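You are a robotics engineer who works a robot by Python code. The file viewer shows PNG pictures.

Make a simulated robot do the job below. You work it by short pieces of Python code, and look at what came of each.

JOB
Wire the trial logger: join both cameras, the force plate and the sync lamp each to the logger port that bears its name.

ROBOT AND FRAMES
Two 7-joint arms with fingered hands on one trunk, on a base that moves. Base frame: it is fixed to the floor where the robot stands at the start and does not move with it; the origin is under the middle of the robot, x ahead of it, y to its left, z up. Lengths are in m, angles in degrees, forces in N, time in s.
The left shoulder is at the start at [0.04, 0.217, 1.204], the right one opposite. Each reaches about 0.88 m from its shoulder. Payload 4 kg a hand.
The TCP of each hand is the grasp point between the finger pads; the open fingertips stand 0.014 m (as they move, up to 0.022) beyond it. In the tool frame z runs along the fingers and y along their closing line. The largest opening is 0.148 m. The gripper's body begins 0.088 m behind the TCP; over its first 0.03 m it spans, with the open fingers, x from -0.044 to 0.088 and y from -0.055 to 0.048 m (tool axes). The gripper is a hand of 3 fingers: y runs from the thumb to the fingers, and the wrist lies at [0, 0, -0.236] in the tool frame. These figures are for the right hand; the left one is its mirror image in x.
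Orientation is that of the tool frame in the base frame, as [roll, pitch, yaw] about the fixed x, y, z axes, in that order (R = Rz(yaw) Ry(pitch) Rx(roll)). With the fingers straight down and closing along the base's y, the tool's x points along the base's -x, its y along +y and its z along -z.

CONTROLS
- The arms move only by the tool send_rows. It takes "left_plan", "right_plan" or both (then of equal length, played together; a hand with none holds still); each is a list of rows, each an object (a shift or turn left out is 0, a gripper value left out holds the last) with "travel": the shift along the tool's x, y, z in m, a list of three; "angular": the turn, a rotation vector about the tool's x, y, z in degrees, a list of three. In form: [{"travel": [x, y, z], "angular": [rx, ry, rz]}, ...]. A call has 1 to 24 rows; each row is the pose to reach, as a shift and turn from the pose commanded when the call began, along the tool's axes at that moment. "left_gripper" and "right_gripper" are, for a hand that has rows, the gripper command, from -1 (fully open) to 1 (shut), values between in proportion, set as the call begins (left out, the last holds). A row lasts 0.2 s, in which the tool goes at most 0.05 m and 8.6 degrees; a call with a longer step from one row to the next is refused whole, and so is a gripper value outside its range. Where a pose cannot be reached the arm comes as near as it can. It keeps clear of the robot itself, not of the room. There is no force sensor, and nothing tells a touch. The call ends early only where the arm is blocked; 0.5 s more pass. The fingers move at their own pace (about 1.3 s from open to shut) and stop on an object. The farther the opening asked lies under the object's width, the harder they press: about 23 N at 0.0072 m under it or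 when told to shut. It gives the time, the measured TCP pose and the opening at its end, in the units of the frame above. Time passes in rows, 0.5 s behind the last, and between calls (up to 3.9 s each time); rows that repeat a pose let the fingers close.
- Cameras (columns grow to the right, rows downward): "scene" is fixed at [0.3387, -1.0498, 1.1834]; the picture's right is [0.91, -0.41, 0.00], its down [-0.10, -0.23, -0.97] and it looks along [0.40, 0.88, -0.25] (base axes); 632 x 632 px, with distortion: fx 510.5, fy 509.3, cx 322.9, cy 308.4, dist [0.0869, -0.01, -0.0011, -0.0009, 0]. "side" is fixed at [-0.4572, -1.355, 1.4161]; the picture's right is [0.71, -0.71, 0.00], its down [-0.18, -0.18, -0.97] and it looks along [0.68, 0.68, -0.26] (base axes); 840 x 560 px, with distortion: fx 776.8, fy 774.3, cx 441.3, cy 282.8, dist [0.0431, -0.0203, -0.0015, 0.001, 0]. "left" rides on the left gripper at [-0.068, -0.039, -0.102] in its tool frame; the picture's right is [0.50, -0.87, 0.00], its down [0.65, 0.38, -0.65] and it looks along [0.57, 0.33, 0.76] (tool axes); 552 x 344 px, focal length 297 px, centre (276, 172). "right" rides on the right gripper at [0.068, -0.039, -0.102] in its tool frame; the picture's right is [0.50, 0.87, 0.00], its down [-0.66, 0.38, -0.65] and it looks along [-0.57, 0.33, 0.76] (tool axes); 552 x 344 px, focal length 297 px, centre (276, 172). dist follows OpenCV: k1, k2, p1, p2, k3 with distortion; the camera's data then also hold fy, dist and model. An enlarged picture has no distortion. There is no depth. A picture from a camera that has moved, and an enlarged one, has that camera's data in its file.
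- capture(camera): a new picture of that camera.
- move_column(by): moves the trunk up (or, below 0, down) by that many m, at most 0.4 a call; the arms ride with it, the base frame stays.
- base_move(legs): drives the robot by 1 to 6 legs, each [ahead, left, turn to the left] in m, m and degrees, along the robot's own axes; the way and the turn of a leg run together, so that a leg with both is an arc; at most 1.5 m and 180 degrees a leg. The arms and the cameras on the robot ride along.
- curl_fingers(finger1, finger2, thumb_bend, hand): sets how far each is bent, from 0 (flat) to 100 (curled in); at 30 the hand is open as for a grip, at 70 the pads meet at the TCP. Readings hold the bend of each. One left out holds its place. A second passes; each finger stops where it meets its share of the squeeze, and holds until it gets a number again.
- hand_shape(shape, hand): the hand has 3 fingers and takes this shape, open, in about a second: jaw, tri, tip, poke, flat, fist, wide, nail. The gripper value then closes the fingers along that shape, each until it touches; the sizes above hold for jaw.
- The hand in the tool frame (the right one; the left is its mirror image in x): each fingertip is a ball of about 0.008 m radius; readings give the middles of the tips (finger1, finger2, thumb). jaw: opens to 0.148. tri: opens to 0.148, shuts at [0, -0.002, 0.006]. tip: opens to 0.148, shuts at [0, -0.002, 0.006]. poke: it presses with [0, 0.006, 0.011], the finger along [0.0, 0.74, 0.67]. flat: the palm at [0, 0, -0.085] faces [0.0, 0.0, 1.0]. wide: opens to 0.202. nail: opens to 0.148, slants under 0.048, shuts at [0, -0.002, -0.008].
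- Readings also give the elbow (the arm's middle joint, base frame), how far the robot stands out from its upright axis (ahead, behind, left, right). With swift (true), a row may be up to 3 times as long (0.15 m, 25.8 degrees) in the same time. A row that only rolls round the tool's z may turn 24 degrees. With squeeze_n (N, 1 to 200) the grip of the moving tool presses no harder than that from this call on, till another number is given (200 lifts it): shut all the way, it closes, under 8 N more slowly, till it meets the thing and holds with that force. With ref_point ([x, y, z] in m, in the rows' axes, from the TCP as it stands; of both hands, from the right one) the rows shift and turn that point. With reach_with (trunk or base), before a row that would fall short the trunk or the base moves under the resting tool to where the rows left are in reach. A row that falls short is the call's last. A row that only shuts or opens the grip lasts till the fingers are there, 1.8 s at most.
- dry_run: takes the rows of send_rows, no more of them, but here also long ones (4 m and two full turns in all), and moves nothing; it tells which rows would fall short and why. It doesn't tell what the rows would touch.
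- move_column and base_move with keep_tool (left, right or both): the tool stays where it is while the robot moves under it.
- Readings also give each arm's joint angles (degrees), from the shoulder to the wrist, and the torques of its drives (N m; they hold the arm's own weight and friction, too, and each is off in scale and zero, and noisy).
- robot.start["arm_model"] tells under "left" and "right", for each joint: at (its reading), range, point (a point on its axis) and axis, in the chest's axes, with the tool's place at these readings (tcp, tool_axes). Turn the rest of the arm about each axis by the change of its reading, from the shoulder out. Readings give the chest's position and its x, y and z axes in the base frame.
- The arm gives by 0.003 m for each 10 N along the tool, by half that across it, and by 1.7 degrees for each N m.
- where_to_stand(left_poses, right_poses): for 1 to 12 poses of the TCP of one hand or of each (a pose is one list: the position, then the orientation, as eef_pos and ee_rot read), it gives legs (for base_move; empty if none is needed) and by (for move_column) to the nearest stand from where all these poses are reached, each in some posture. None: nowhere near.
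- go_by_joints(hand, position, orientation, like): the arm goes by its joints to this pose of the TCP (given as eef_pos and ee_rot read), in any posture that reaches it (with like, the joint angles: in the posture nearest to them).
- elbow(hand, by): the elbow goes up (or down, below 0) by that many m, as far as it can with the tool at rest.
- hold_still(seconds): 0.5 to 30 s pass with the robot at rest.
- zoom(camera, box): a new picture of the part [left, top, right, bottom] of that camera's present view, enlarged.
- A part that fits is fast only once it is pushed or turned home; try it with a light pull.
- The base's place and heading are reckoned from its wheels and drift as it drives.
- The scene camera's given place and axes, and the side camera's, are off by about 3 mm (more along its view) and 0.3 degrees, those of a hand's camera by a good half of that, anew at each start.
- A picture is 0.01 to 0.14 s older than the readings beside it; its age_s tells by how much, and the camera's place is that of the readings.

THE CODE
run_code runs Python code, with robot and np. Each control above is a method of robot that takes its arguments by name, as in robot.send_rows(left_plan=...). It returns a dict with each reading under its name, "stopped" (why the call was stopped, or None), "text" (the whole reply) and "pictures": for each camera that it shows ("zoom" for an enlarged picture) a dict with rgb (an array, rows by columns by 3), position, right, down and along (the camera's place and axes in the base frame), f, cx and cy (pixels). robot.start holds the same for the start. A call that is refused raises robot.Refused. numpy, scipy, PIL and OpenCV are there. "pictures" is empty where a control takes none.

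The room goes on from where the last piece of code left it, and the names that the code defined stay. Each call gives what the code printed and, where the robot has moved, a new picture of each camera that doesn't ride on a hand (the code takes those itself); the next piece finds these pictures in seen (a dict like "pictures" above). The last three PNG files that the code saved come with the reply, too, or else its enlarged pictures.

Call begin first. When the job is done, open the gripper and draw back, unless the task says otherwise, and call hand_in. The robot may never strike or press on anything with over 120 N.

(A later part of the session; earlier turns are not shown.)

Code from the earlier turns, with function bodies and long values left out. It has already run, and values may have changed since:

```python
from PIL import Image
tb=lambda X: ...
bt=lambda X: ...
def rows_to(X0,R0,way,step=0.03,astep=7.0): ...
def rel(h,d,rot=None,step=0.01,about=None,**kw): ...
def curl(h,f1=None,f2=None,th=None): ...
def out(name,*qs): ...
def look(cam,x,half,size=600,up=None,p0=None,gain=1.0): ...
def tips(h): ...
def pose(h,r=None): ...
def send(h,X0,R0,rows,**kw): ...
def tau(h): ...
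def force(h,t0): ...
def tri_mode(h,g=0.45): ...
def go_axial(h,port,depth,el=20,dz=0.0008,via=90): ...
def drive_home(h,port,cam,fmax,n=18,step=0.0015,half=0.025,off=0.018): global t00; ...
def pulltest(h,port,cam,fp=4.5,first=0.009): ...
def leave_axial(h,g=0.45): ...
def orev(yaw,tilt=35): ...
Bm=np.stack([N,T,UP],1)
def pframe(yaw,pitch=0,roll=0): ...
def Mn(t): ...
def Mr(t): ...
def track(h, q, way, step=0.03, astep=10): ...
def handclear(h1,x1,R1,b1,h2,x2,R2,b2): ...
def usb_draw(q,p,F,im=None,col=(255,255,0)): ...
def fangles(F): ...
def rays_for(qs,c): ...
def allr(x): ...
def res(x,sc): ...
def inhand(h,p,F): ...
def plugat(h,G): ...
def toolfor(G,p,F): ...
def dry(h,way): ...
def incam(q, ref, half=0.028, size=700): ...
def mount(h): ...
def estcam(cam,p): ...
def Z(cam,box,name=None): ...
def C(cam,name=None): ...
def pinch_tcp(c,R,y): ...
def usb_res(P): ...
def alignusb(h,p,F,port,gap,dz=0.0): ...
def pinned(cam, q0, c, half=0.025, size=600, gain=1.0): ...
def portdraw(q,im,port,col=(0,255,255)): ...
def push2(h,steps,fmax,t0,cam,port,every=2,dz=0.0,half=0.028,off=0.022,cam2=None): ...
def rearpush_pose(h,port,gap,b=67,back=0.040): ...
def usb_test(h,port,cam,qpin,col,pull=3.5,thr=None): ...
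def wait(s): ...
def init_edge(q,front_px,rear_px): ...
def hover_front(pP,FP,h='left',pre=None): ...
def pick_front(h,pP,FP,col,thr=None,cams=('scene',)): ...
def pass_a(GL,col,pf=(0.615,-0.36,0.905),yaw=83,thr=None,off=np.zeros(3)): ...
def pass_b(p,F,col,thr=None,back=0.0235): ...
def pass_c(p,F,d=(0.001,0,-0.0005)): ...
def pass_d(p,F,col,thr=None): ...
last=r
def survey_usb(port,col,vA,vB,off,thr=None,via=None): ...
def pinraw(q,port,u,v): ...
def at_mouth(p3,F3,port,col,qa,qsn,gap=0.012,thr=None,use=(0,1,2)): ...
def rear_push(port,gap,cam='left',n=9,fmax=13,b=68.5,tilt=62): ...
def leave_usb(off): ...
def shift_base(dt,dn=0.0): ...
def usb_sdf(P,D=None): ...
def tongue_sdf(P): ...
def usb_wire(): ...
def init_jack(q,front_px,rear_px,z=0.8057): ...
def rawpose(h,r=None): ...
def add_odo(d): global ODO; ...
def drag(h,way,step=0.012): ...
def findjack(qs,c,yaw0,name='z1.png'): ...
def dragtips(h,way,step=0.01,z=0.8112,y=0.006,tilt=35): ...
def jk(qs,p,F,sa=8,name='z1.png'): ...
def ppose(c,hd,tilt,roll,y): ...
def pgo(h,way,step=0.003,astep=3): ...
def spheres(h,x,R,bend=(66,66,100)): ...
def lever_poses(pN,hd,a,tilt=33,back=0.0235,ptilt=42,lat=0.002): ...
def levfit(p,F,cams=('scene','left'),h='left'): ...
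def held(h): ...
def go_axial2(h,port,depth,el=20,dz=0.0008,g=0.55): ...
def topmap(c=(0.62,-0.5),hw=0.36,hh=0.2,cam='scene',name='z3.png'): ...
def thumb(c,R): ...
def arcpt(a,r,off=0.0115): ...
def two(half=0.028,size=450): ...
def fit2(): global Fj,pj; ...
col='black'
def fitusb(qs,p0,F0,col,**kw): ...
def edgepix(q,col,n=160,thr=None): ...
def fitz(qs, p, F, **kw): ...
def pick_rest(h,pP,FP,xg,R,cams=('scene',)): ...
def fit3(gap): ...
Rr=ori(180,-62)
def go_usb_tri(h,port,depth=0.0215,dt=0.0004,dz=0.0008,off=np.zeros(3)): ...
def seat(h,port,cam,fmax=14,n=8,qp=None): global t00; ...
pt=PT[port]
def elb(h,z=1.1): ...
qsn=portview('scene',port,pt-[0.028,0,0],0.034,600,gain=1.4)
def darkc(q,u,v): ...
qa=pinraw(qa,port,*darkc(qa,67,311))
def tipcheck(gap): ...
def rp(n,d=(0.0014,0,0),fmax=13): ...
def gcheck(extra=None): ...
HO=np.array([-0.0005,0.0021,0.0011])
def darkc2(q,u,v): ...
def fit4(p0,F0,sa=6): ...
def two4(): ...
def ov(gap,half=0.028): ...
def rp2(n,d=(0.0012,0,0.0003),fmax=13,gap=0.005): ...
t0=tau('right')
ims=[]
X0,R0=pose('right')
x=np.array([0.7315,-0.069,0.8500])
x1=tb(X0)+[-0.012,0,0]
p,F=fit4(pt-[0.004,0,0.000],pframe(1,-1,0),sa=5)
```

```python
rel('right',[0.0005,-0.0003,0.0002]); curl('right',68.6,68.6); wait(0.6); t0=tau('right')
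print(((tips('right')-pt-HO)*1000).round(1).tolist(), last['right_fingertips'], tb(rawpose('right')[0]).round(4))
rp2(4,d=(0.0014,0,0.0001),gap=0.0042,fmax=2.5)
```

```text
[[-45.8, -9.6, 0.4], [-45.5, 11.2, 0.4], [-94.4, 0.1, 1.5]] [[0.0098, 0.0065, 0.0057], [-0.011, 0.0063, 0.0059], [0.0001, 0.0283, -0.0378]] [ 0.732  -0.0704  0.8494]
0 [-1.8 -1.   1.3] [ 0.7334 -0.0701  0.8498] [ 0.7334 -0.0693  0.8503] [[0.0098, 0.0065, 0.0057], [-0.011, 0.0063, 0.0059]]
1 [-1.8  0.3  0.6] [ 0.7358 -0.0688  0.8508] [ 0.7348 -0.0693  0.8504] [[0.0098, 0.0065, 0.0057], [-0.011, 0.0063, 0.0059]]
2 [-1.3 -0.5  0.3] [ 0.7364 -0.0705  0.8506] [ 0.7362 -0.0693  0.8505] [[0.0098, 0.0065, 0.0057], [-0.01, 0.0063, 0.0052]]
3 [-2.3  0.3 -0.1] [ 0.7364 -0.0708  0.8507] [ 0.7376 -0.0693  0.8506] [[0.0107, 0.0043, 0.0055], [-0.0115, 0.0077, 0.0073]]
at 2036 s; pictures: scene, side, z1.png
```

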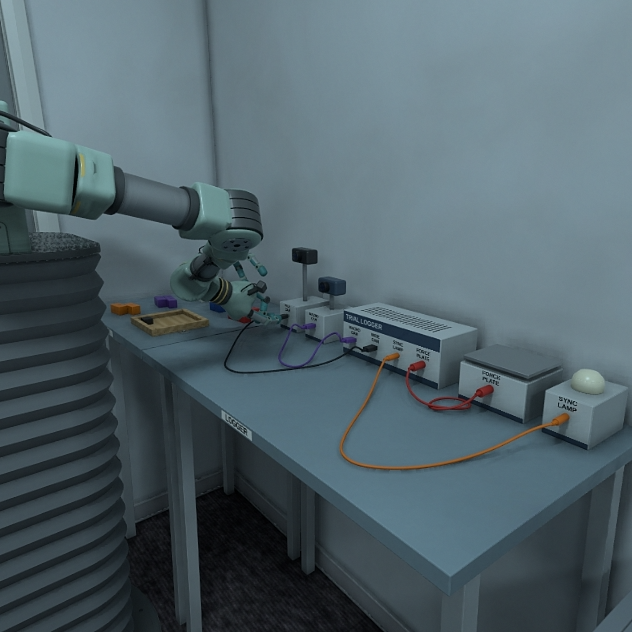

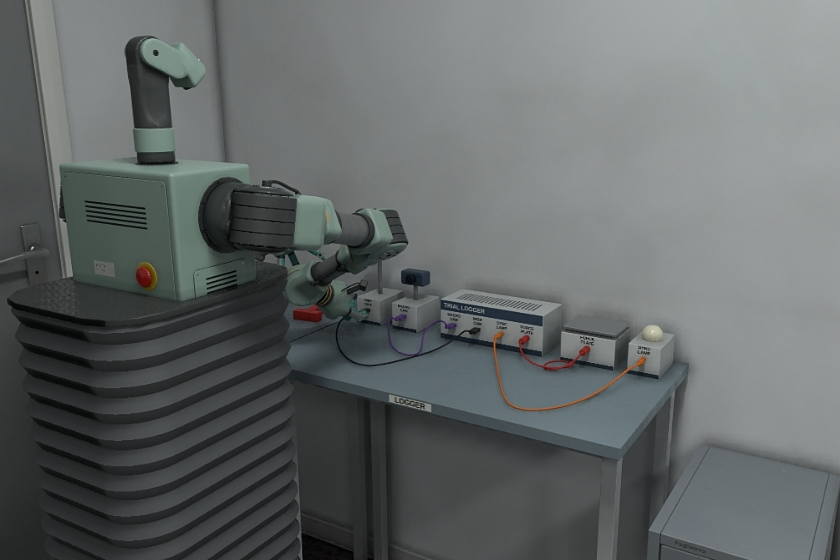

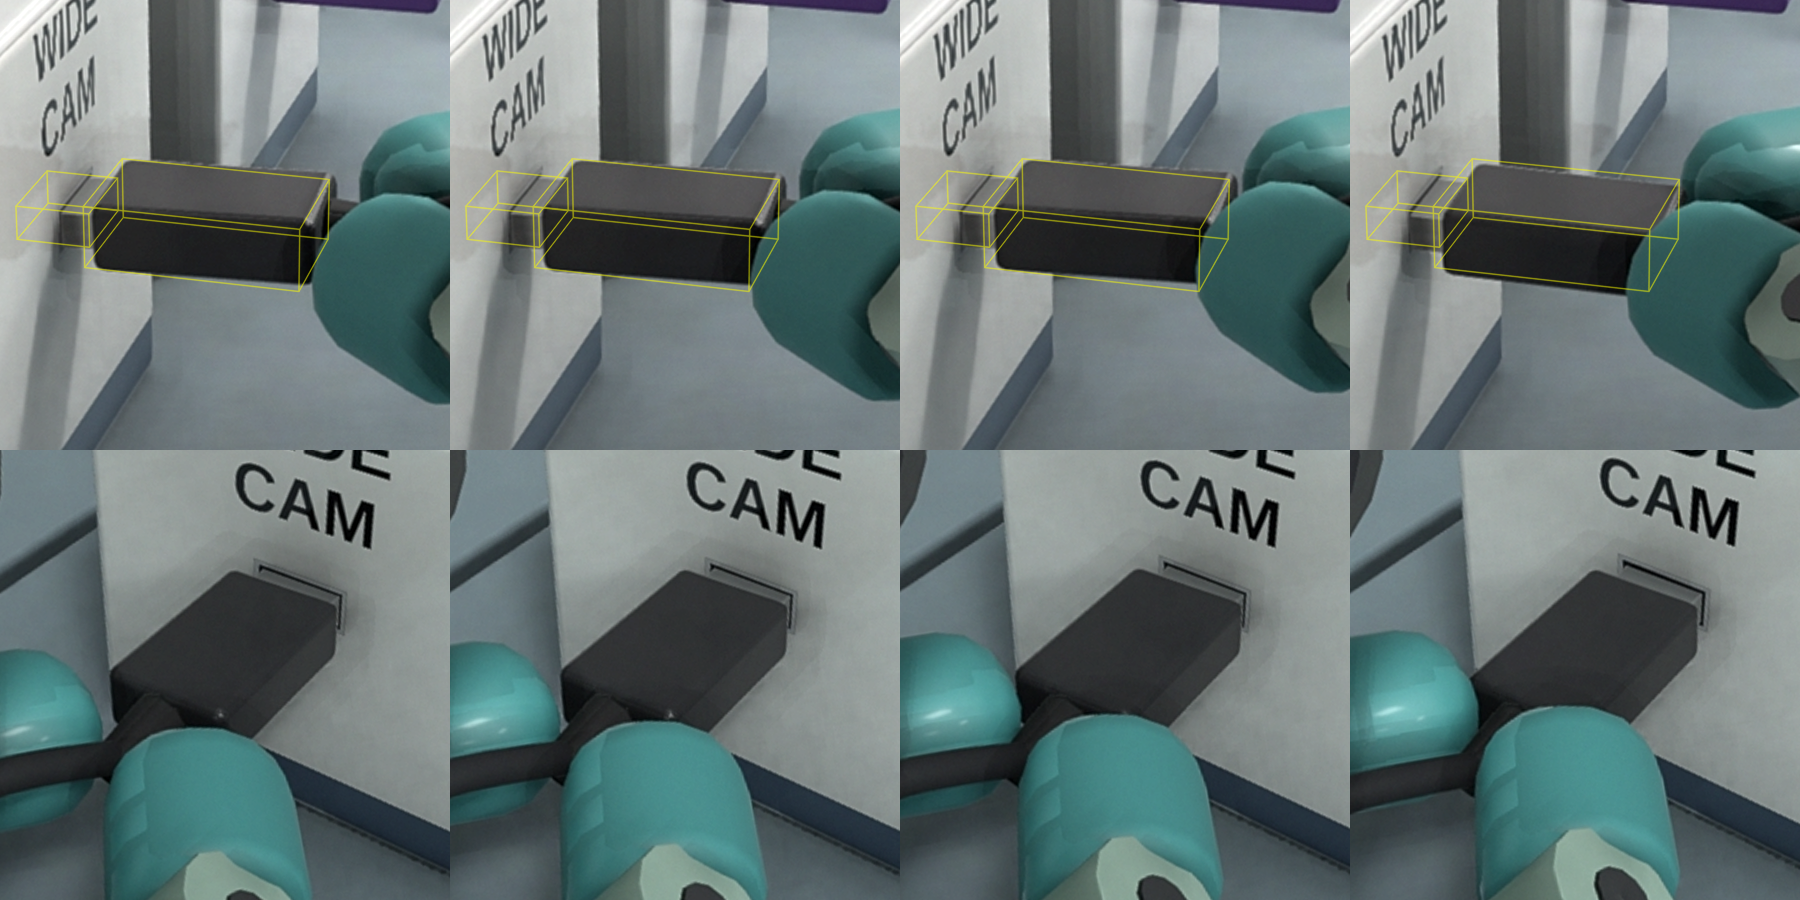

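```python
def jab(dn=0.0075,dz=0.0012,back=0.0015,hold=2,gap=0.0):
    X0,R0=pose('right'); P=lambda s:(X0+bt([dn*s,0,dz*s]),R0)
    send('right',X0,R0,[P(0.5),P(1)]+[P(1)]*hold+[P(back/dn)])
    print(force('right',t0),tb(rawpose('right')[0]).round(4),tb(pose('right')[0]).round(4),last['right_fingertips'][:2])
    ov(gap)
jab()
```

```text
[-3.9  1.1 -0.7] [ 0.7367 -0.0697  0.851 ] [ 0.7391 -0.0693  0.8508] [[0.0101, 0.0056, 0.008], [-0.011, 0.0057, 0.0073]]
at 2038 s; pictures: scene, side, z1.png
```

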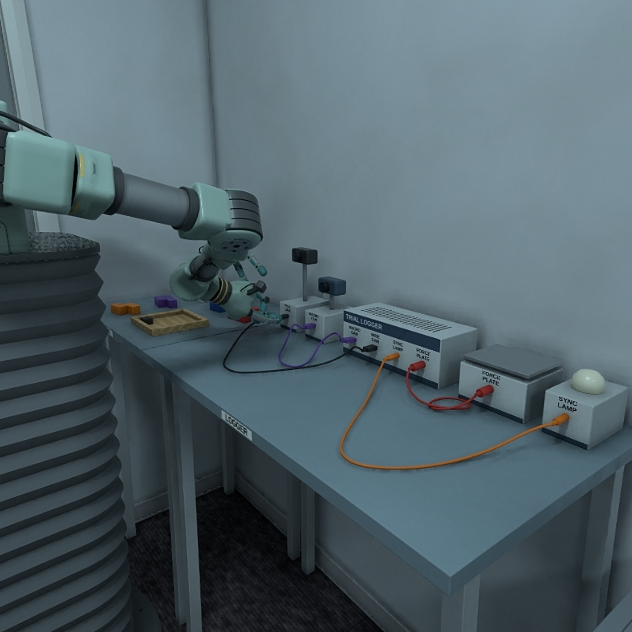

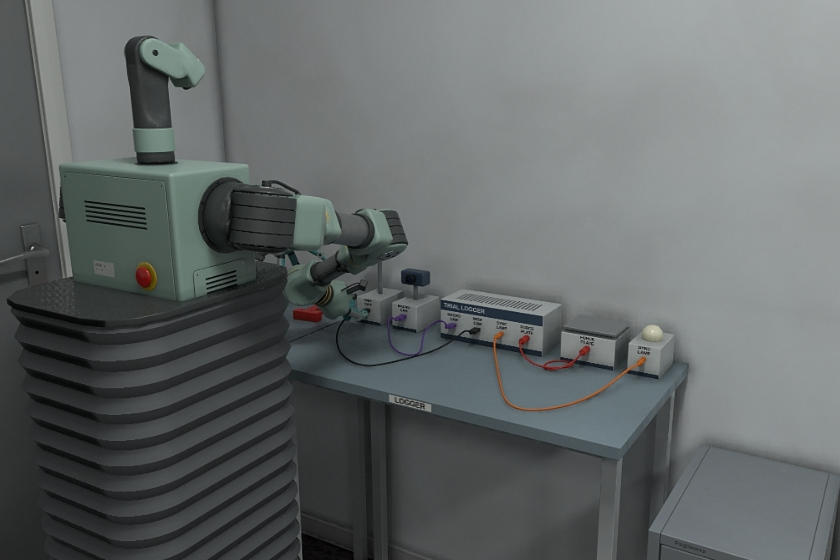

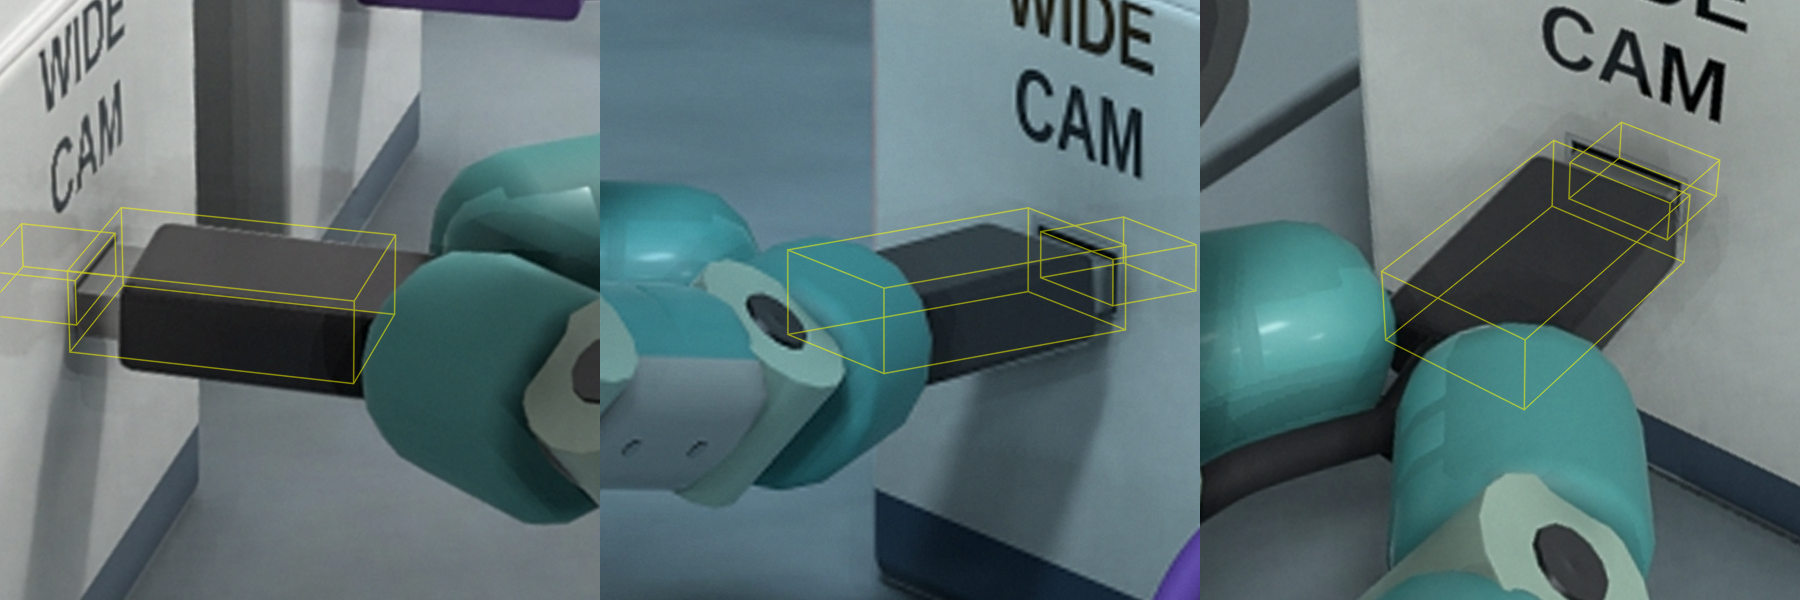

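```python
def fit5(p0,F0,sa=5,srch=0.0022):
    c=pt-[0.016,0,0]; qq=[pinned('left',qa,c,0.028,gain=1.3),pinned('scene',qsn,c,0.028,gain=1.4),look('right',c+HO,0.028,600,gain=1.3)]
    p,F=fitusb(qq[:2],p0,F0,col,shift=0.0003,srch=srch,wts=[1,1],sa=sa)
    im=np.array(Image.open('z1.png'))[:,:,:3]; out('z1.png',im,qq[2])
    print('face rel',((p-pt)*1000).round(1),'rear',((p-0.030*tb(F[:,0])-pt)*1000).round(1)); return p,F
p,F=fit5(pt-[0.0044,0.0003,0.0008],pframe(3,3,0)); Image.open('z1.png').save('z2.png')
rel('right',[0.0003,0.0003,0.0015]); print(force('right',t0),last['right_fingertips'][:2])
p,F=fit5(pt-[0.0044,0.0003,0.0004],pframe(2,1,0))
```

```text
face [ 0.7769 -0.0718  0.8396] ypr [6.0, 3.4, -2.1] inl [183, 121] shifts [-0.5 -0.6 -0.5  0.5]
face rel [-3.3 -0.3 -0.7] rear [-33.1  -3.4  -2.5]
[-4.5  0.9 -0.1] [[0.0115, 0.0052, 0.0059], [-0.0098, 0.0059, 0.0059]]
face [ 0.7775 -0.0721  0.8398] ypr [6.3, 1.2, -0.8] inl [143, 125] shifts [-0.2 -0.4 -0.5  0.3]
face rel [-2.7 -0.6 -0.5] rear [-32.5  -3.9  -1.1]
at 2039 s; pictures: scene, side, z2.png, z1.png
```

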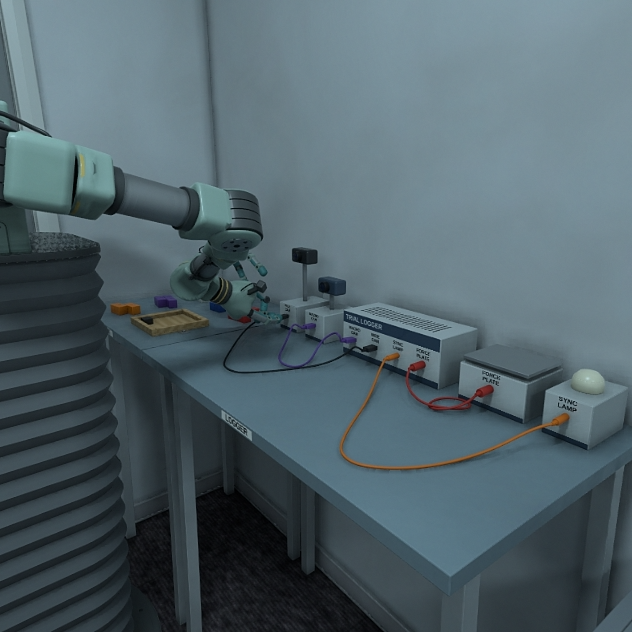

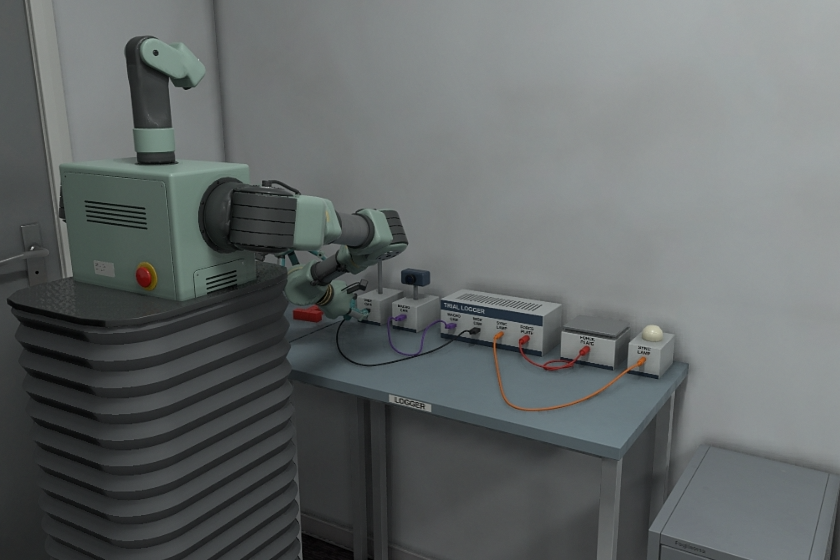

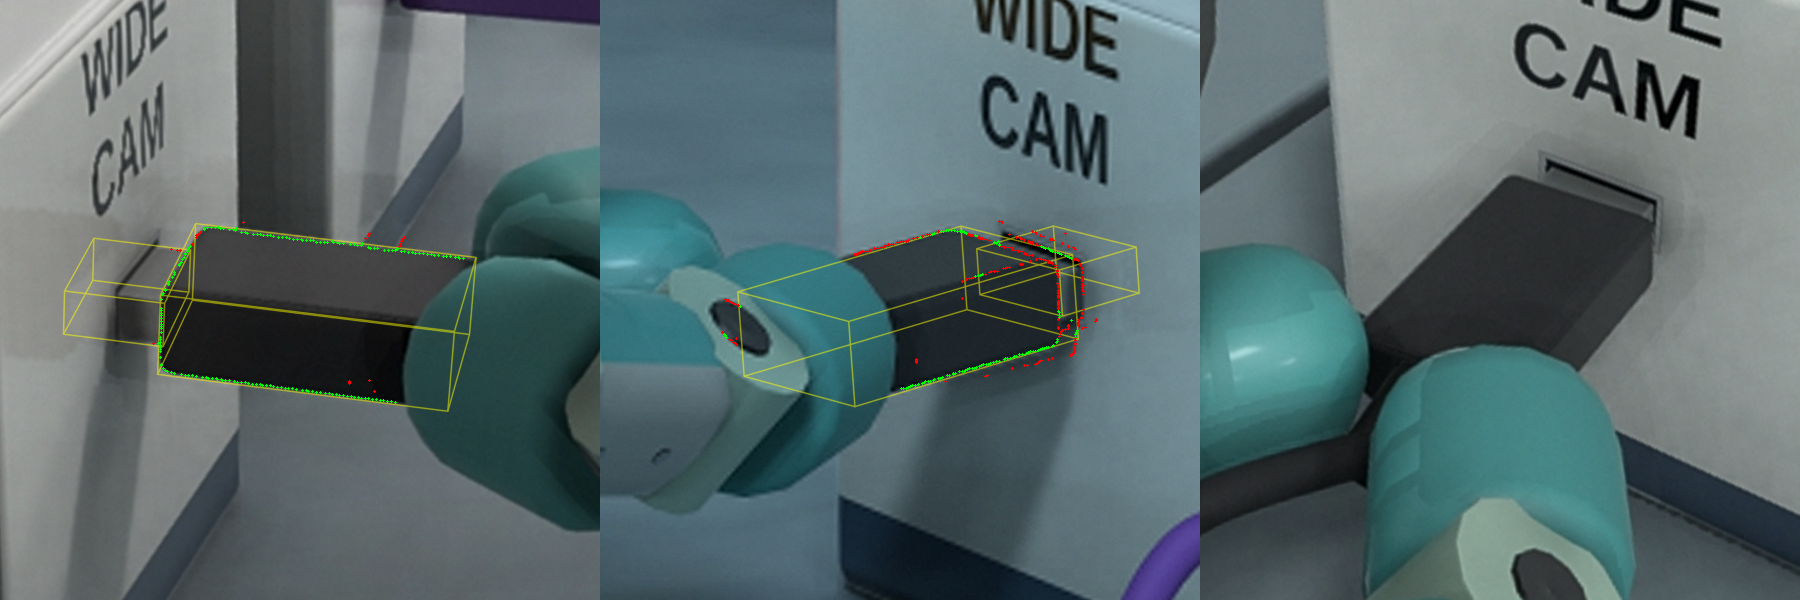

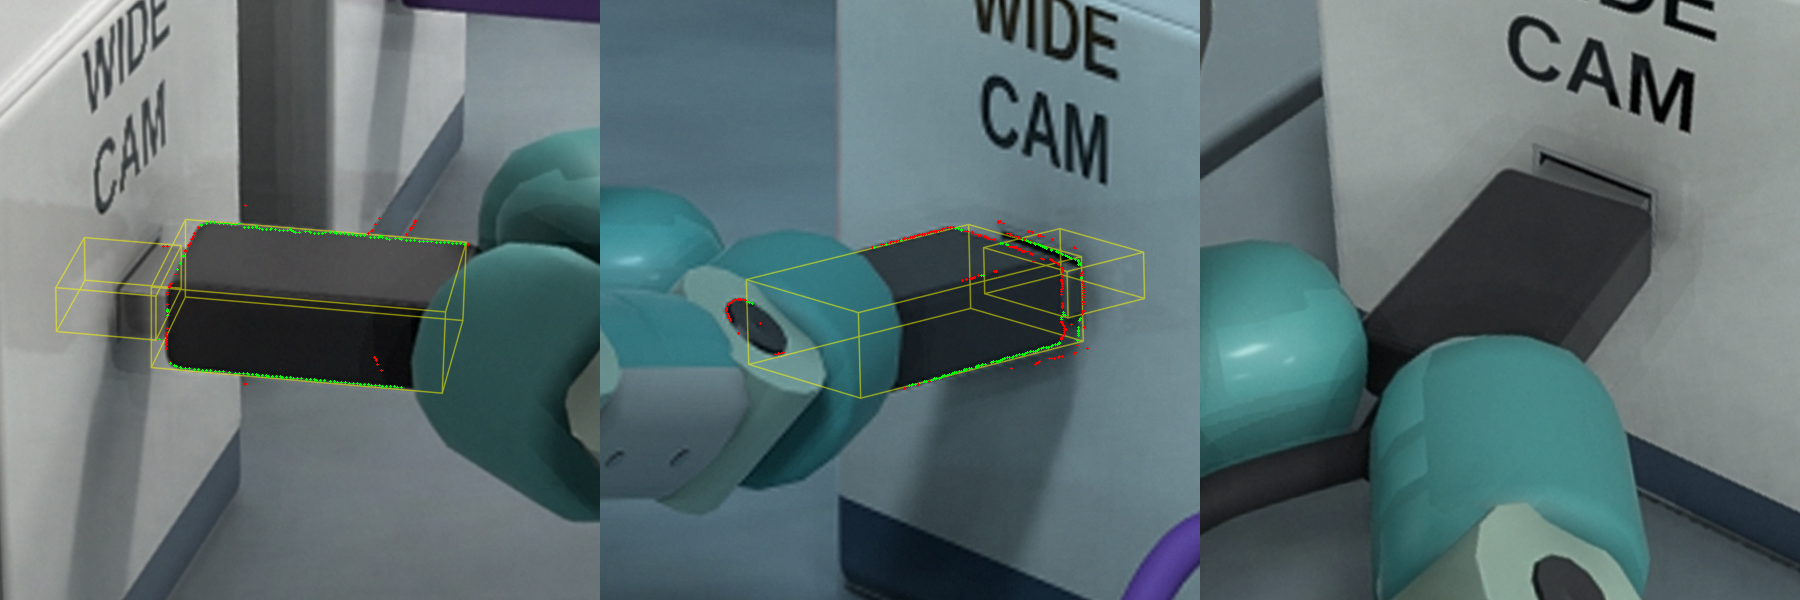

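```python
rel('right',[-0.0007,0.0012,0.0005]); print(force('right',t0),last['right_fingertips'][:2],tb(pose('right')[0]).round(4))
p,F=fit5(pt-[0.0044,0.0003,0.0002],pframe(3,0,0),srch=0.0015)
```

```text
[-4.  -1.8  1.1] [[0.0094, 0.0072, 0.0063], [-0.012, 0.0051, 0.0065]] [ 0.7387 -0.0678  0.8528]
face [ 0.7771 -0.0722  0.8396] ypr [-0.2, 2.2, -0.6] inl [203, 124] shifts [-0.9 -0.8 -0.8  0.9]
face rel [-3.1 -0.6 -0.7] rear [-33.1  -0.5  -1.9]
at 2040 s; pictures: scene, side, z1.png
```

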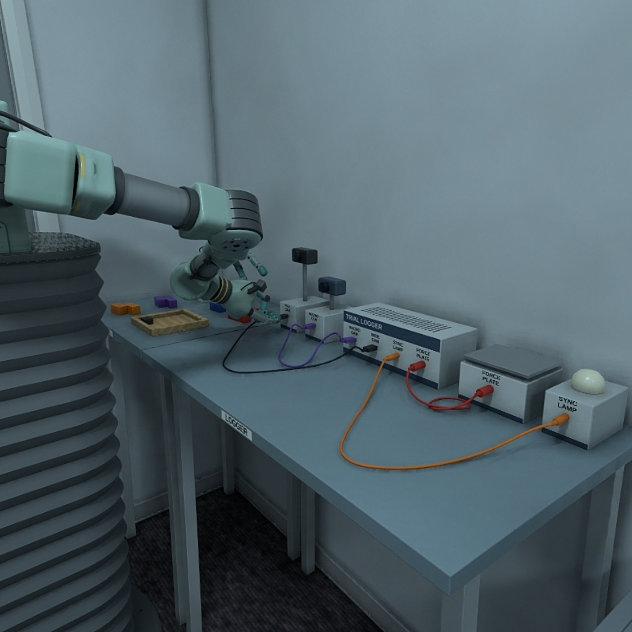

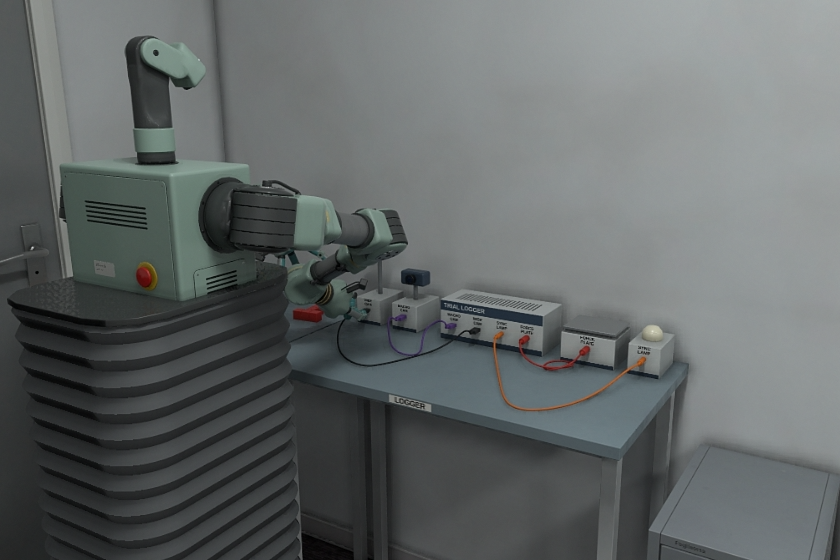

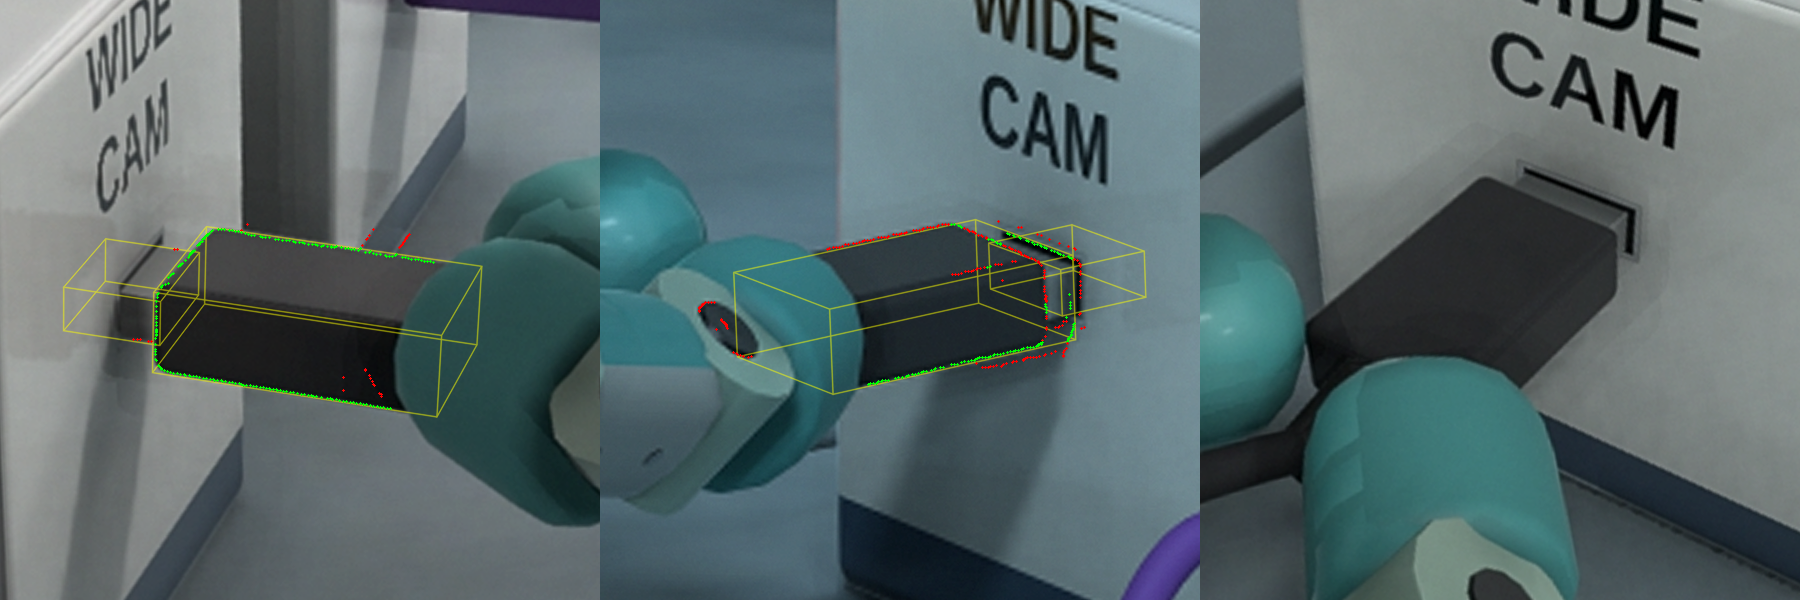

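```python
rel('right',[-0.001,0,0]); curl('right',63,63); wait(0.3)
x=np.array([0.7335,-0.0686,0.8478]); rel('right',x-tb(pose('right')[0]),step=0.003)
p,F=fit5(pt-[0.0044,0.0003,0.0004],pframe(0,2,0),srch=0.0015); Image.open('z1.png').save('z2.png')
curl('right',68.6,68.6); wait(0.6); t0=tau('right')
p,F=fit5(pt-[0.0044,0.0003,0.0004],pframe(0,2,0),srch=0.0015)
```

```text
face [ 0.7757 -0.0714  0.8398] ypr [1.4, 2.0, -0.2] inl [170, 181] shifts [-0.2 -0.3 -0.2  0.3]
face rel [-4.5  0.2 -0.5] rear [-34.5  -0.5  -1.5]
face [ 0.7757 -0.0719  0.8399] ypr [1.3, 1.9, -0.2] inl [186, 178] shifts [-0.1 -0.5 -0.3  0.3]
face rel [-4.6 -0.3 -0.5] rear [-34.6  -1.   -1.5]
at 2050 s; pictures: scene, side, z2.png, z1.png
```

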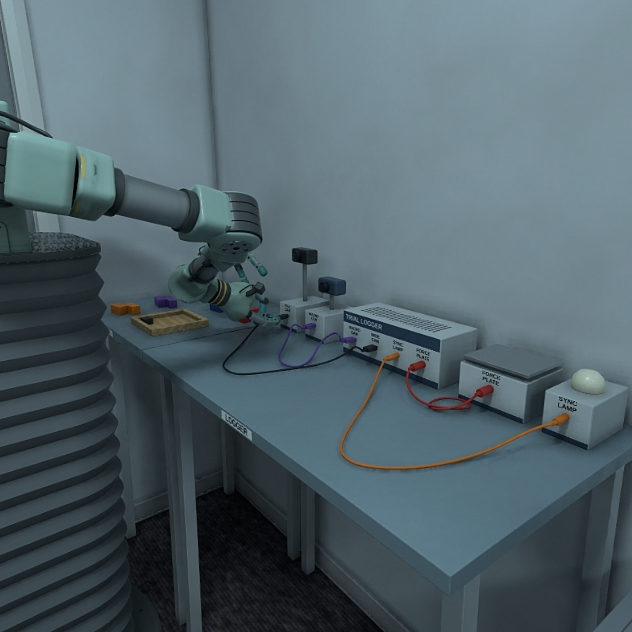

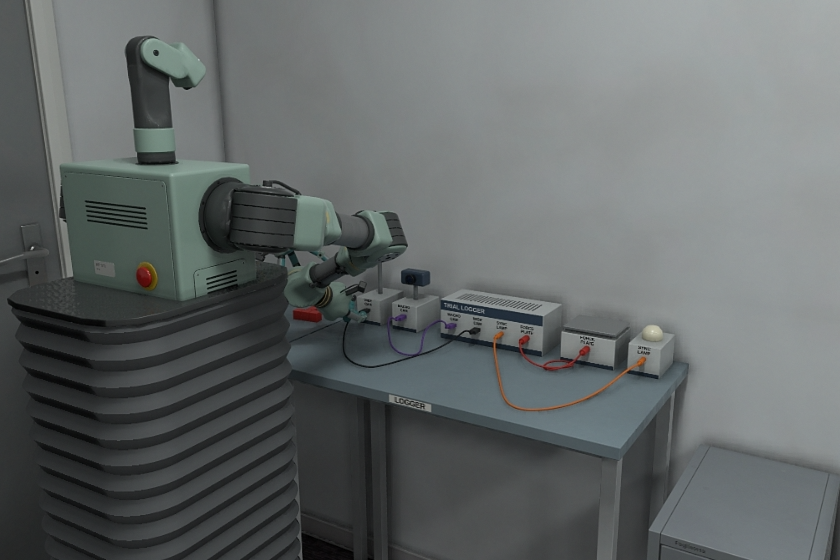

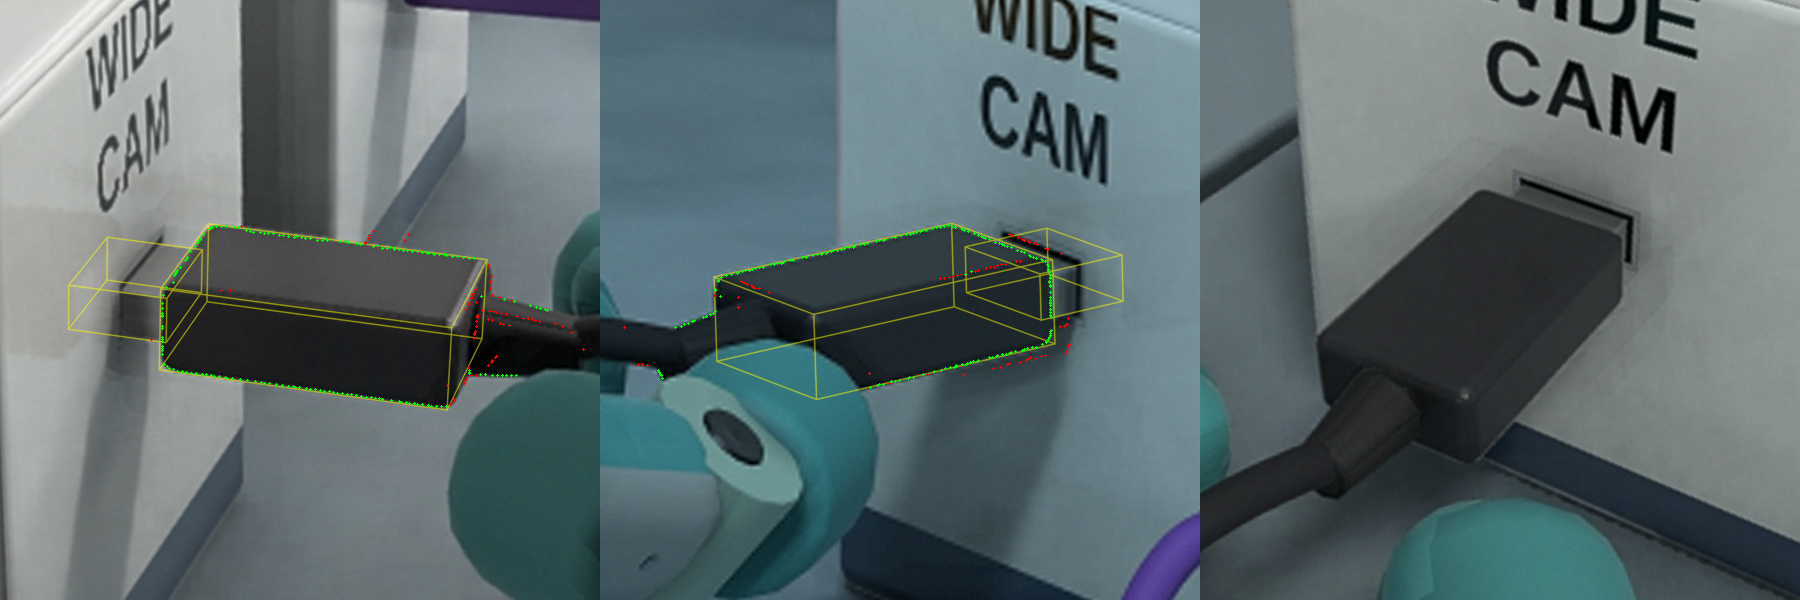

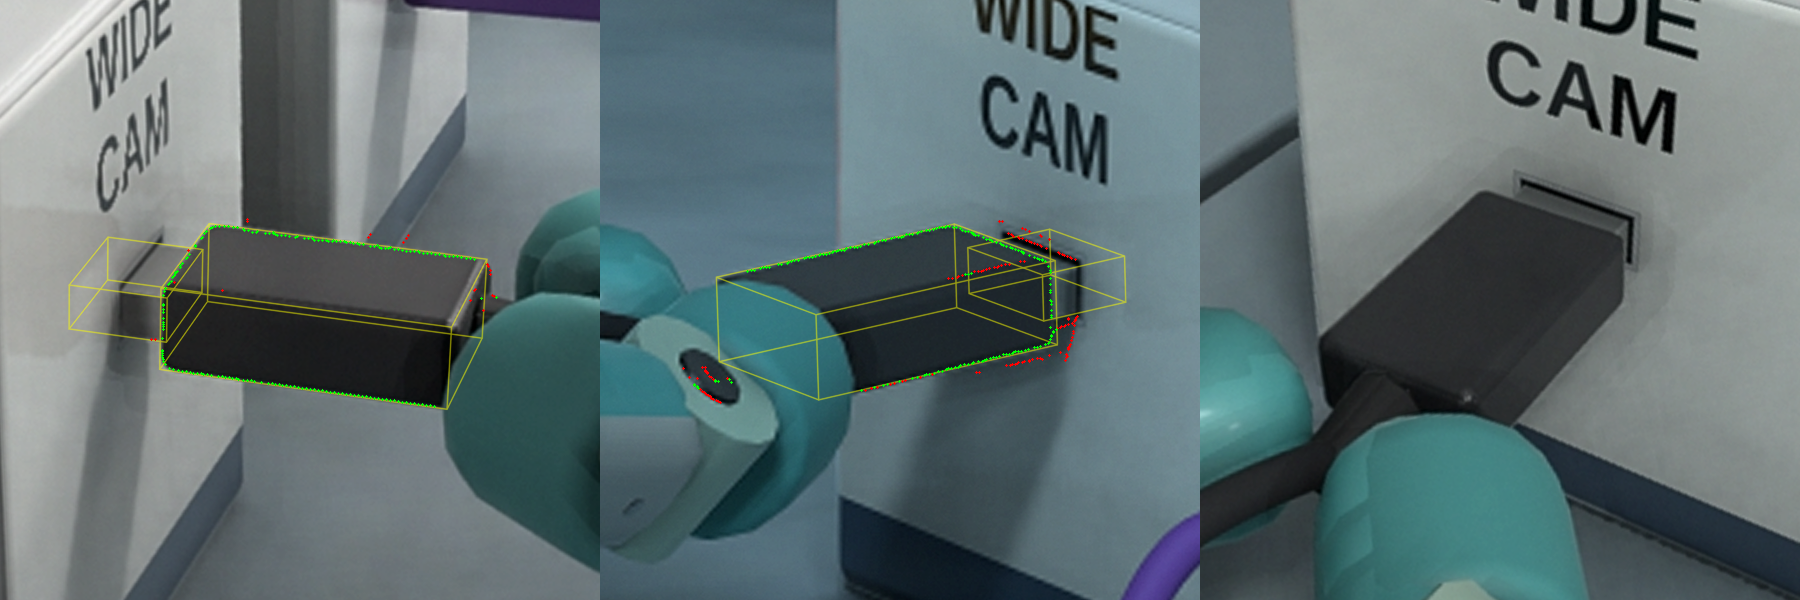

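```python
rel('right',[0.003,0,0.0008]); print(force('right',t0))
rel('right',[0.002,0,0.0012]); print(force('right',t0),last['right_fingertips'][:2],tb(pose('right')[0]).round(4))
p,F=fit5(pt-[0.0044,0.0003,0.0004],pframe(0,1,0),srch=0.0015)
```

```text
[-0.7 -0.7 -0. ]
[-4.4 -0.4  0.3] [[0.0101, 0.007, 0.0056], [-0.0107, 0.0068, 0.0056]] [ 0.7385 -0.0686  0.8498]
face [ 0.7759 -0.0713  0.8398] ypr [1.3, 1.8, -0.6] inl [192, 188] shifts [-0.1 -0.3 -0.2  0.3]
face rel [-4.4  0.3 -0.6] rear [-34.3  -0.4  -1.5]
at 2052 s; pictures: scene, side, z1.png
```

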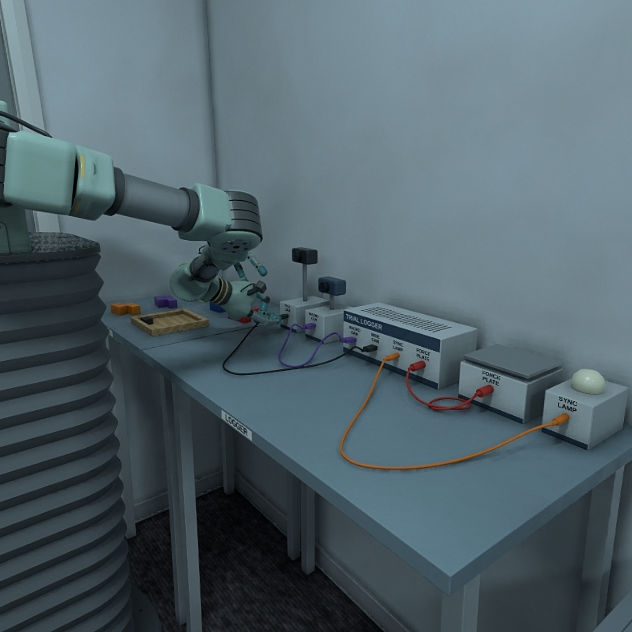

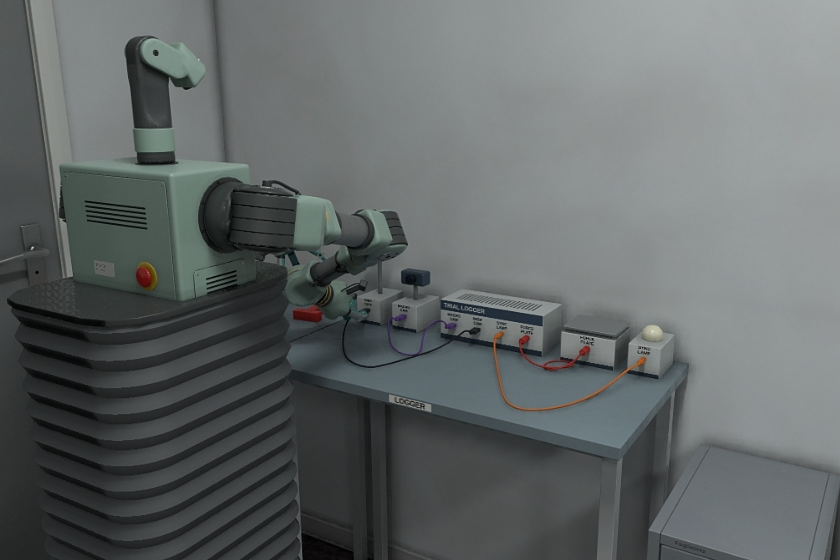

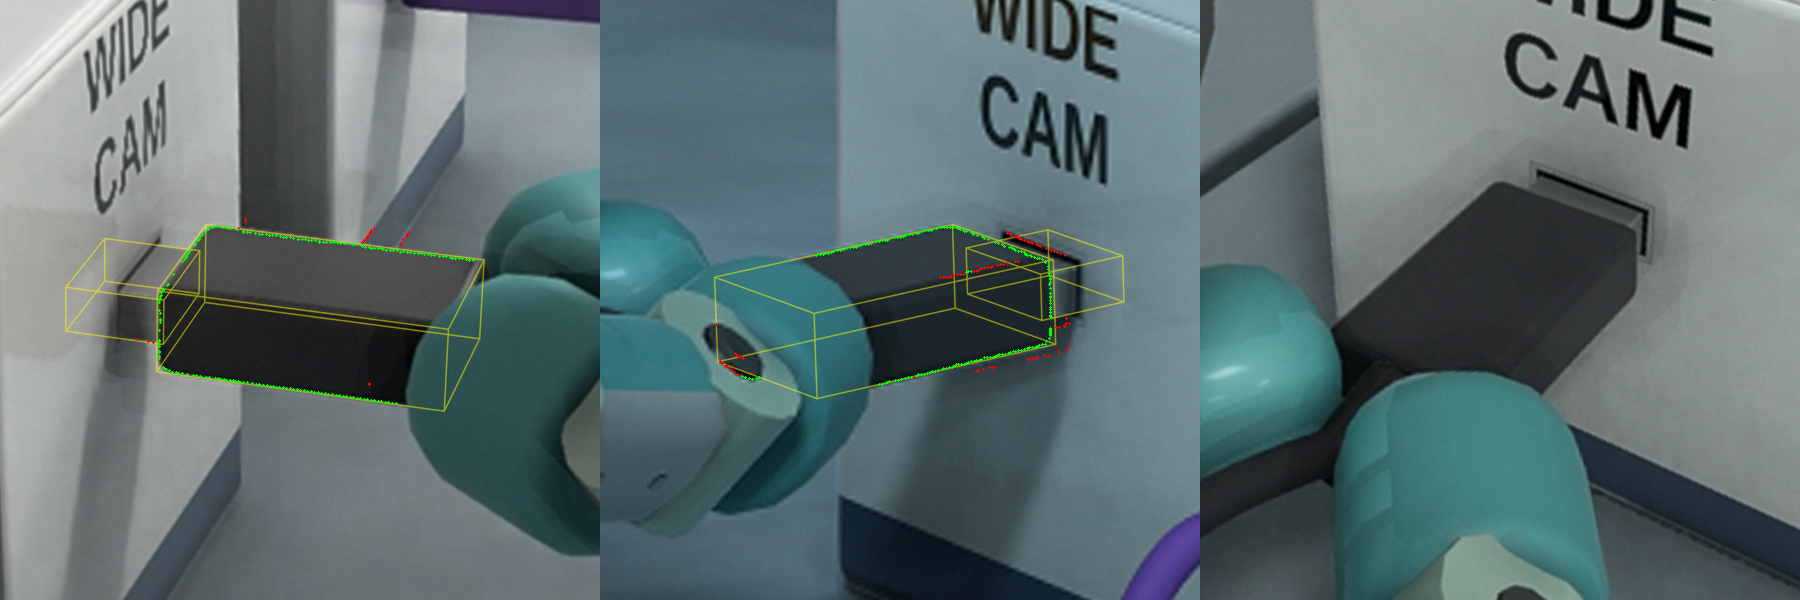

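```python
jab(dn=0.0075,dz=0.003,back=0.001,hold=2)
```

```text
[-4.4 -0.4 -0.4] [ 0.7392 -0.0696  0.8499] [ 0.7395 -0.0686  0.8502] [[0.0132, 0.0005, 0.0067], [-0.0105, 0.0006, 0.0059]]
at 2053 s; pictures: scene, side, z1.png
```

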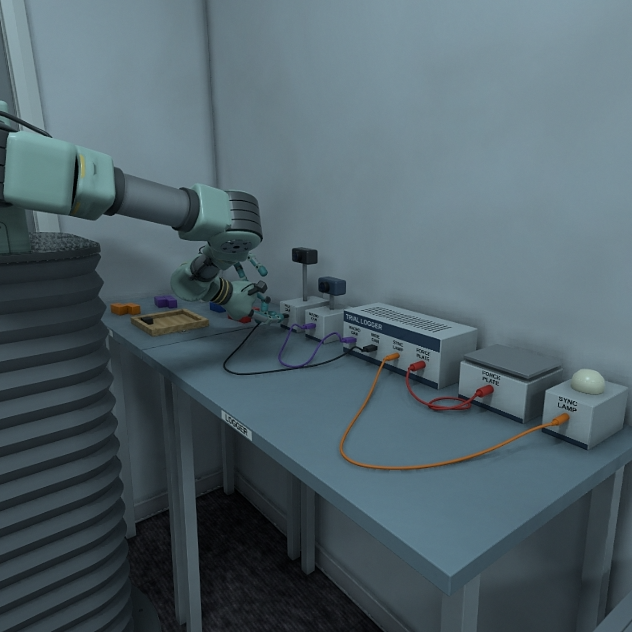

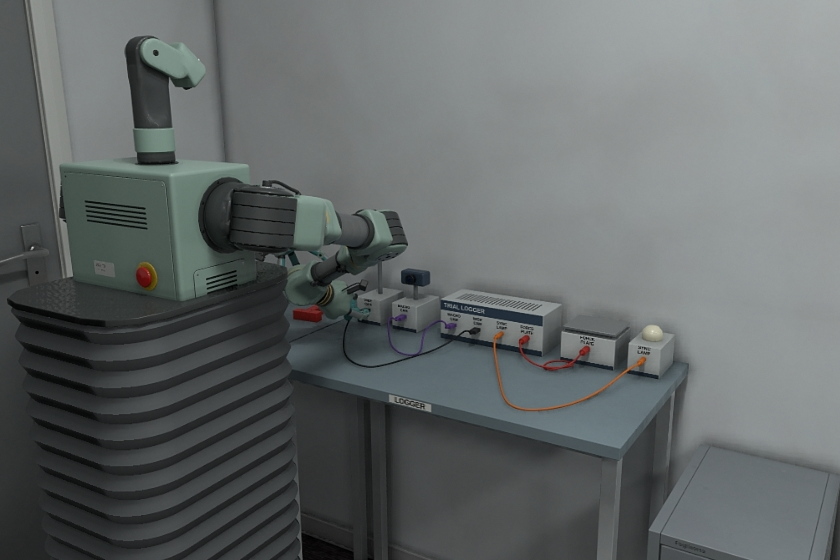

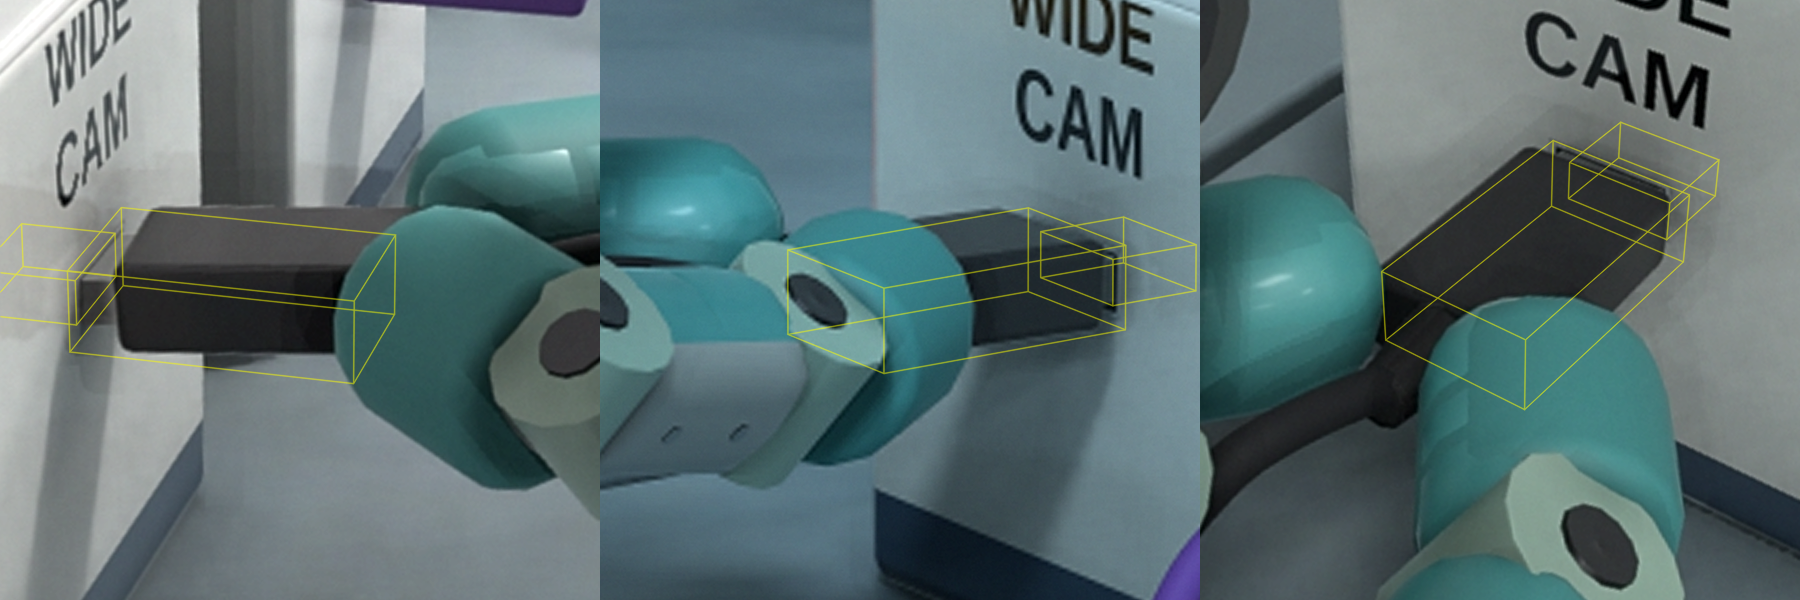

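```python
rel('right',[-0.0015,0,0]); curl('right',61,61); wait(0.4)
p,F=fit5(pt-[0.004,0.0003,-0.0004],pframe(1,-3,0),srch=0.002)
print(last['text'][-900:])
```

```text
face [ 0.7786 -0.0711  0.8406] ypr [3.0, -2.6, 0.1] inl [131, 158] shifts [ 0.2  0.1  0.  -0.2]
face rel [-1.7  0.5  0.2] rear [-31.6  -1.1   1.6]
0707, 0.0409, 0.0059], [0.0006, -0.0643, 0.0062]]
left_joint angles: [78.5, 38.7, -83.4, 71.4, -101.9, 76.2, 57.7]
left_joint torques: [22.13, 0.68, 8.9, 1.45, 0.03, -0.26, 0.03]
left_elbow: [0.3435, 0.4112, 1.1369]
right_eef_pos: [0.7287, 0.1171, 0.85]
right_ee_rot: [-118.2, 0.0, -76.1]
right_grip_width: 0.0375
right_shape: fingers
right_bend: [61.0, 61.0, 100.0]
right_fingertips: [[0.0218, 0.0116, 0.0056], [-0.0217, 0.0126, 0.0053], [-0.0006, 0.0293, -0.0396]]
right_joint angles: [78.2, 1.3, -119.0, 86.0, 42.1, -93.4, -34.9]
right_joint torques: [18.38, 0.36, 5.31, -0.06, -0.71, -0.46, -0.01]
right_elbow: [0.561, -0.1714, 1.1057]
trunk travel left (down, up): [-0.368, 0.138]
robot x, y, heading: [0.1277, -0.0835, 14.8]
stands out: [0.688, 0.276, 0.493, 0.282]
chest position: [0.1312, -0.08, 1.1934]
chest axes: [[0.966, 0.2585, -0.0051], [-0.2585, 0.966, -0.0014], [0.0046, 0.0027, 1.0]]
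at 2056 s; pictures: scene, side, z1.png
```

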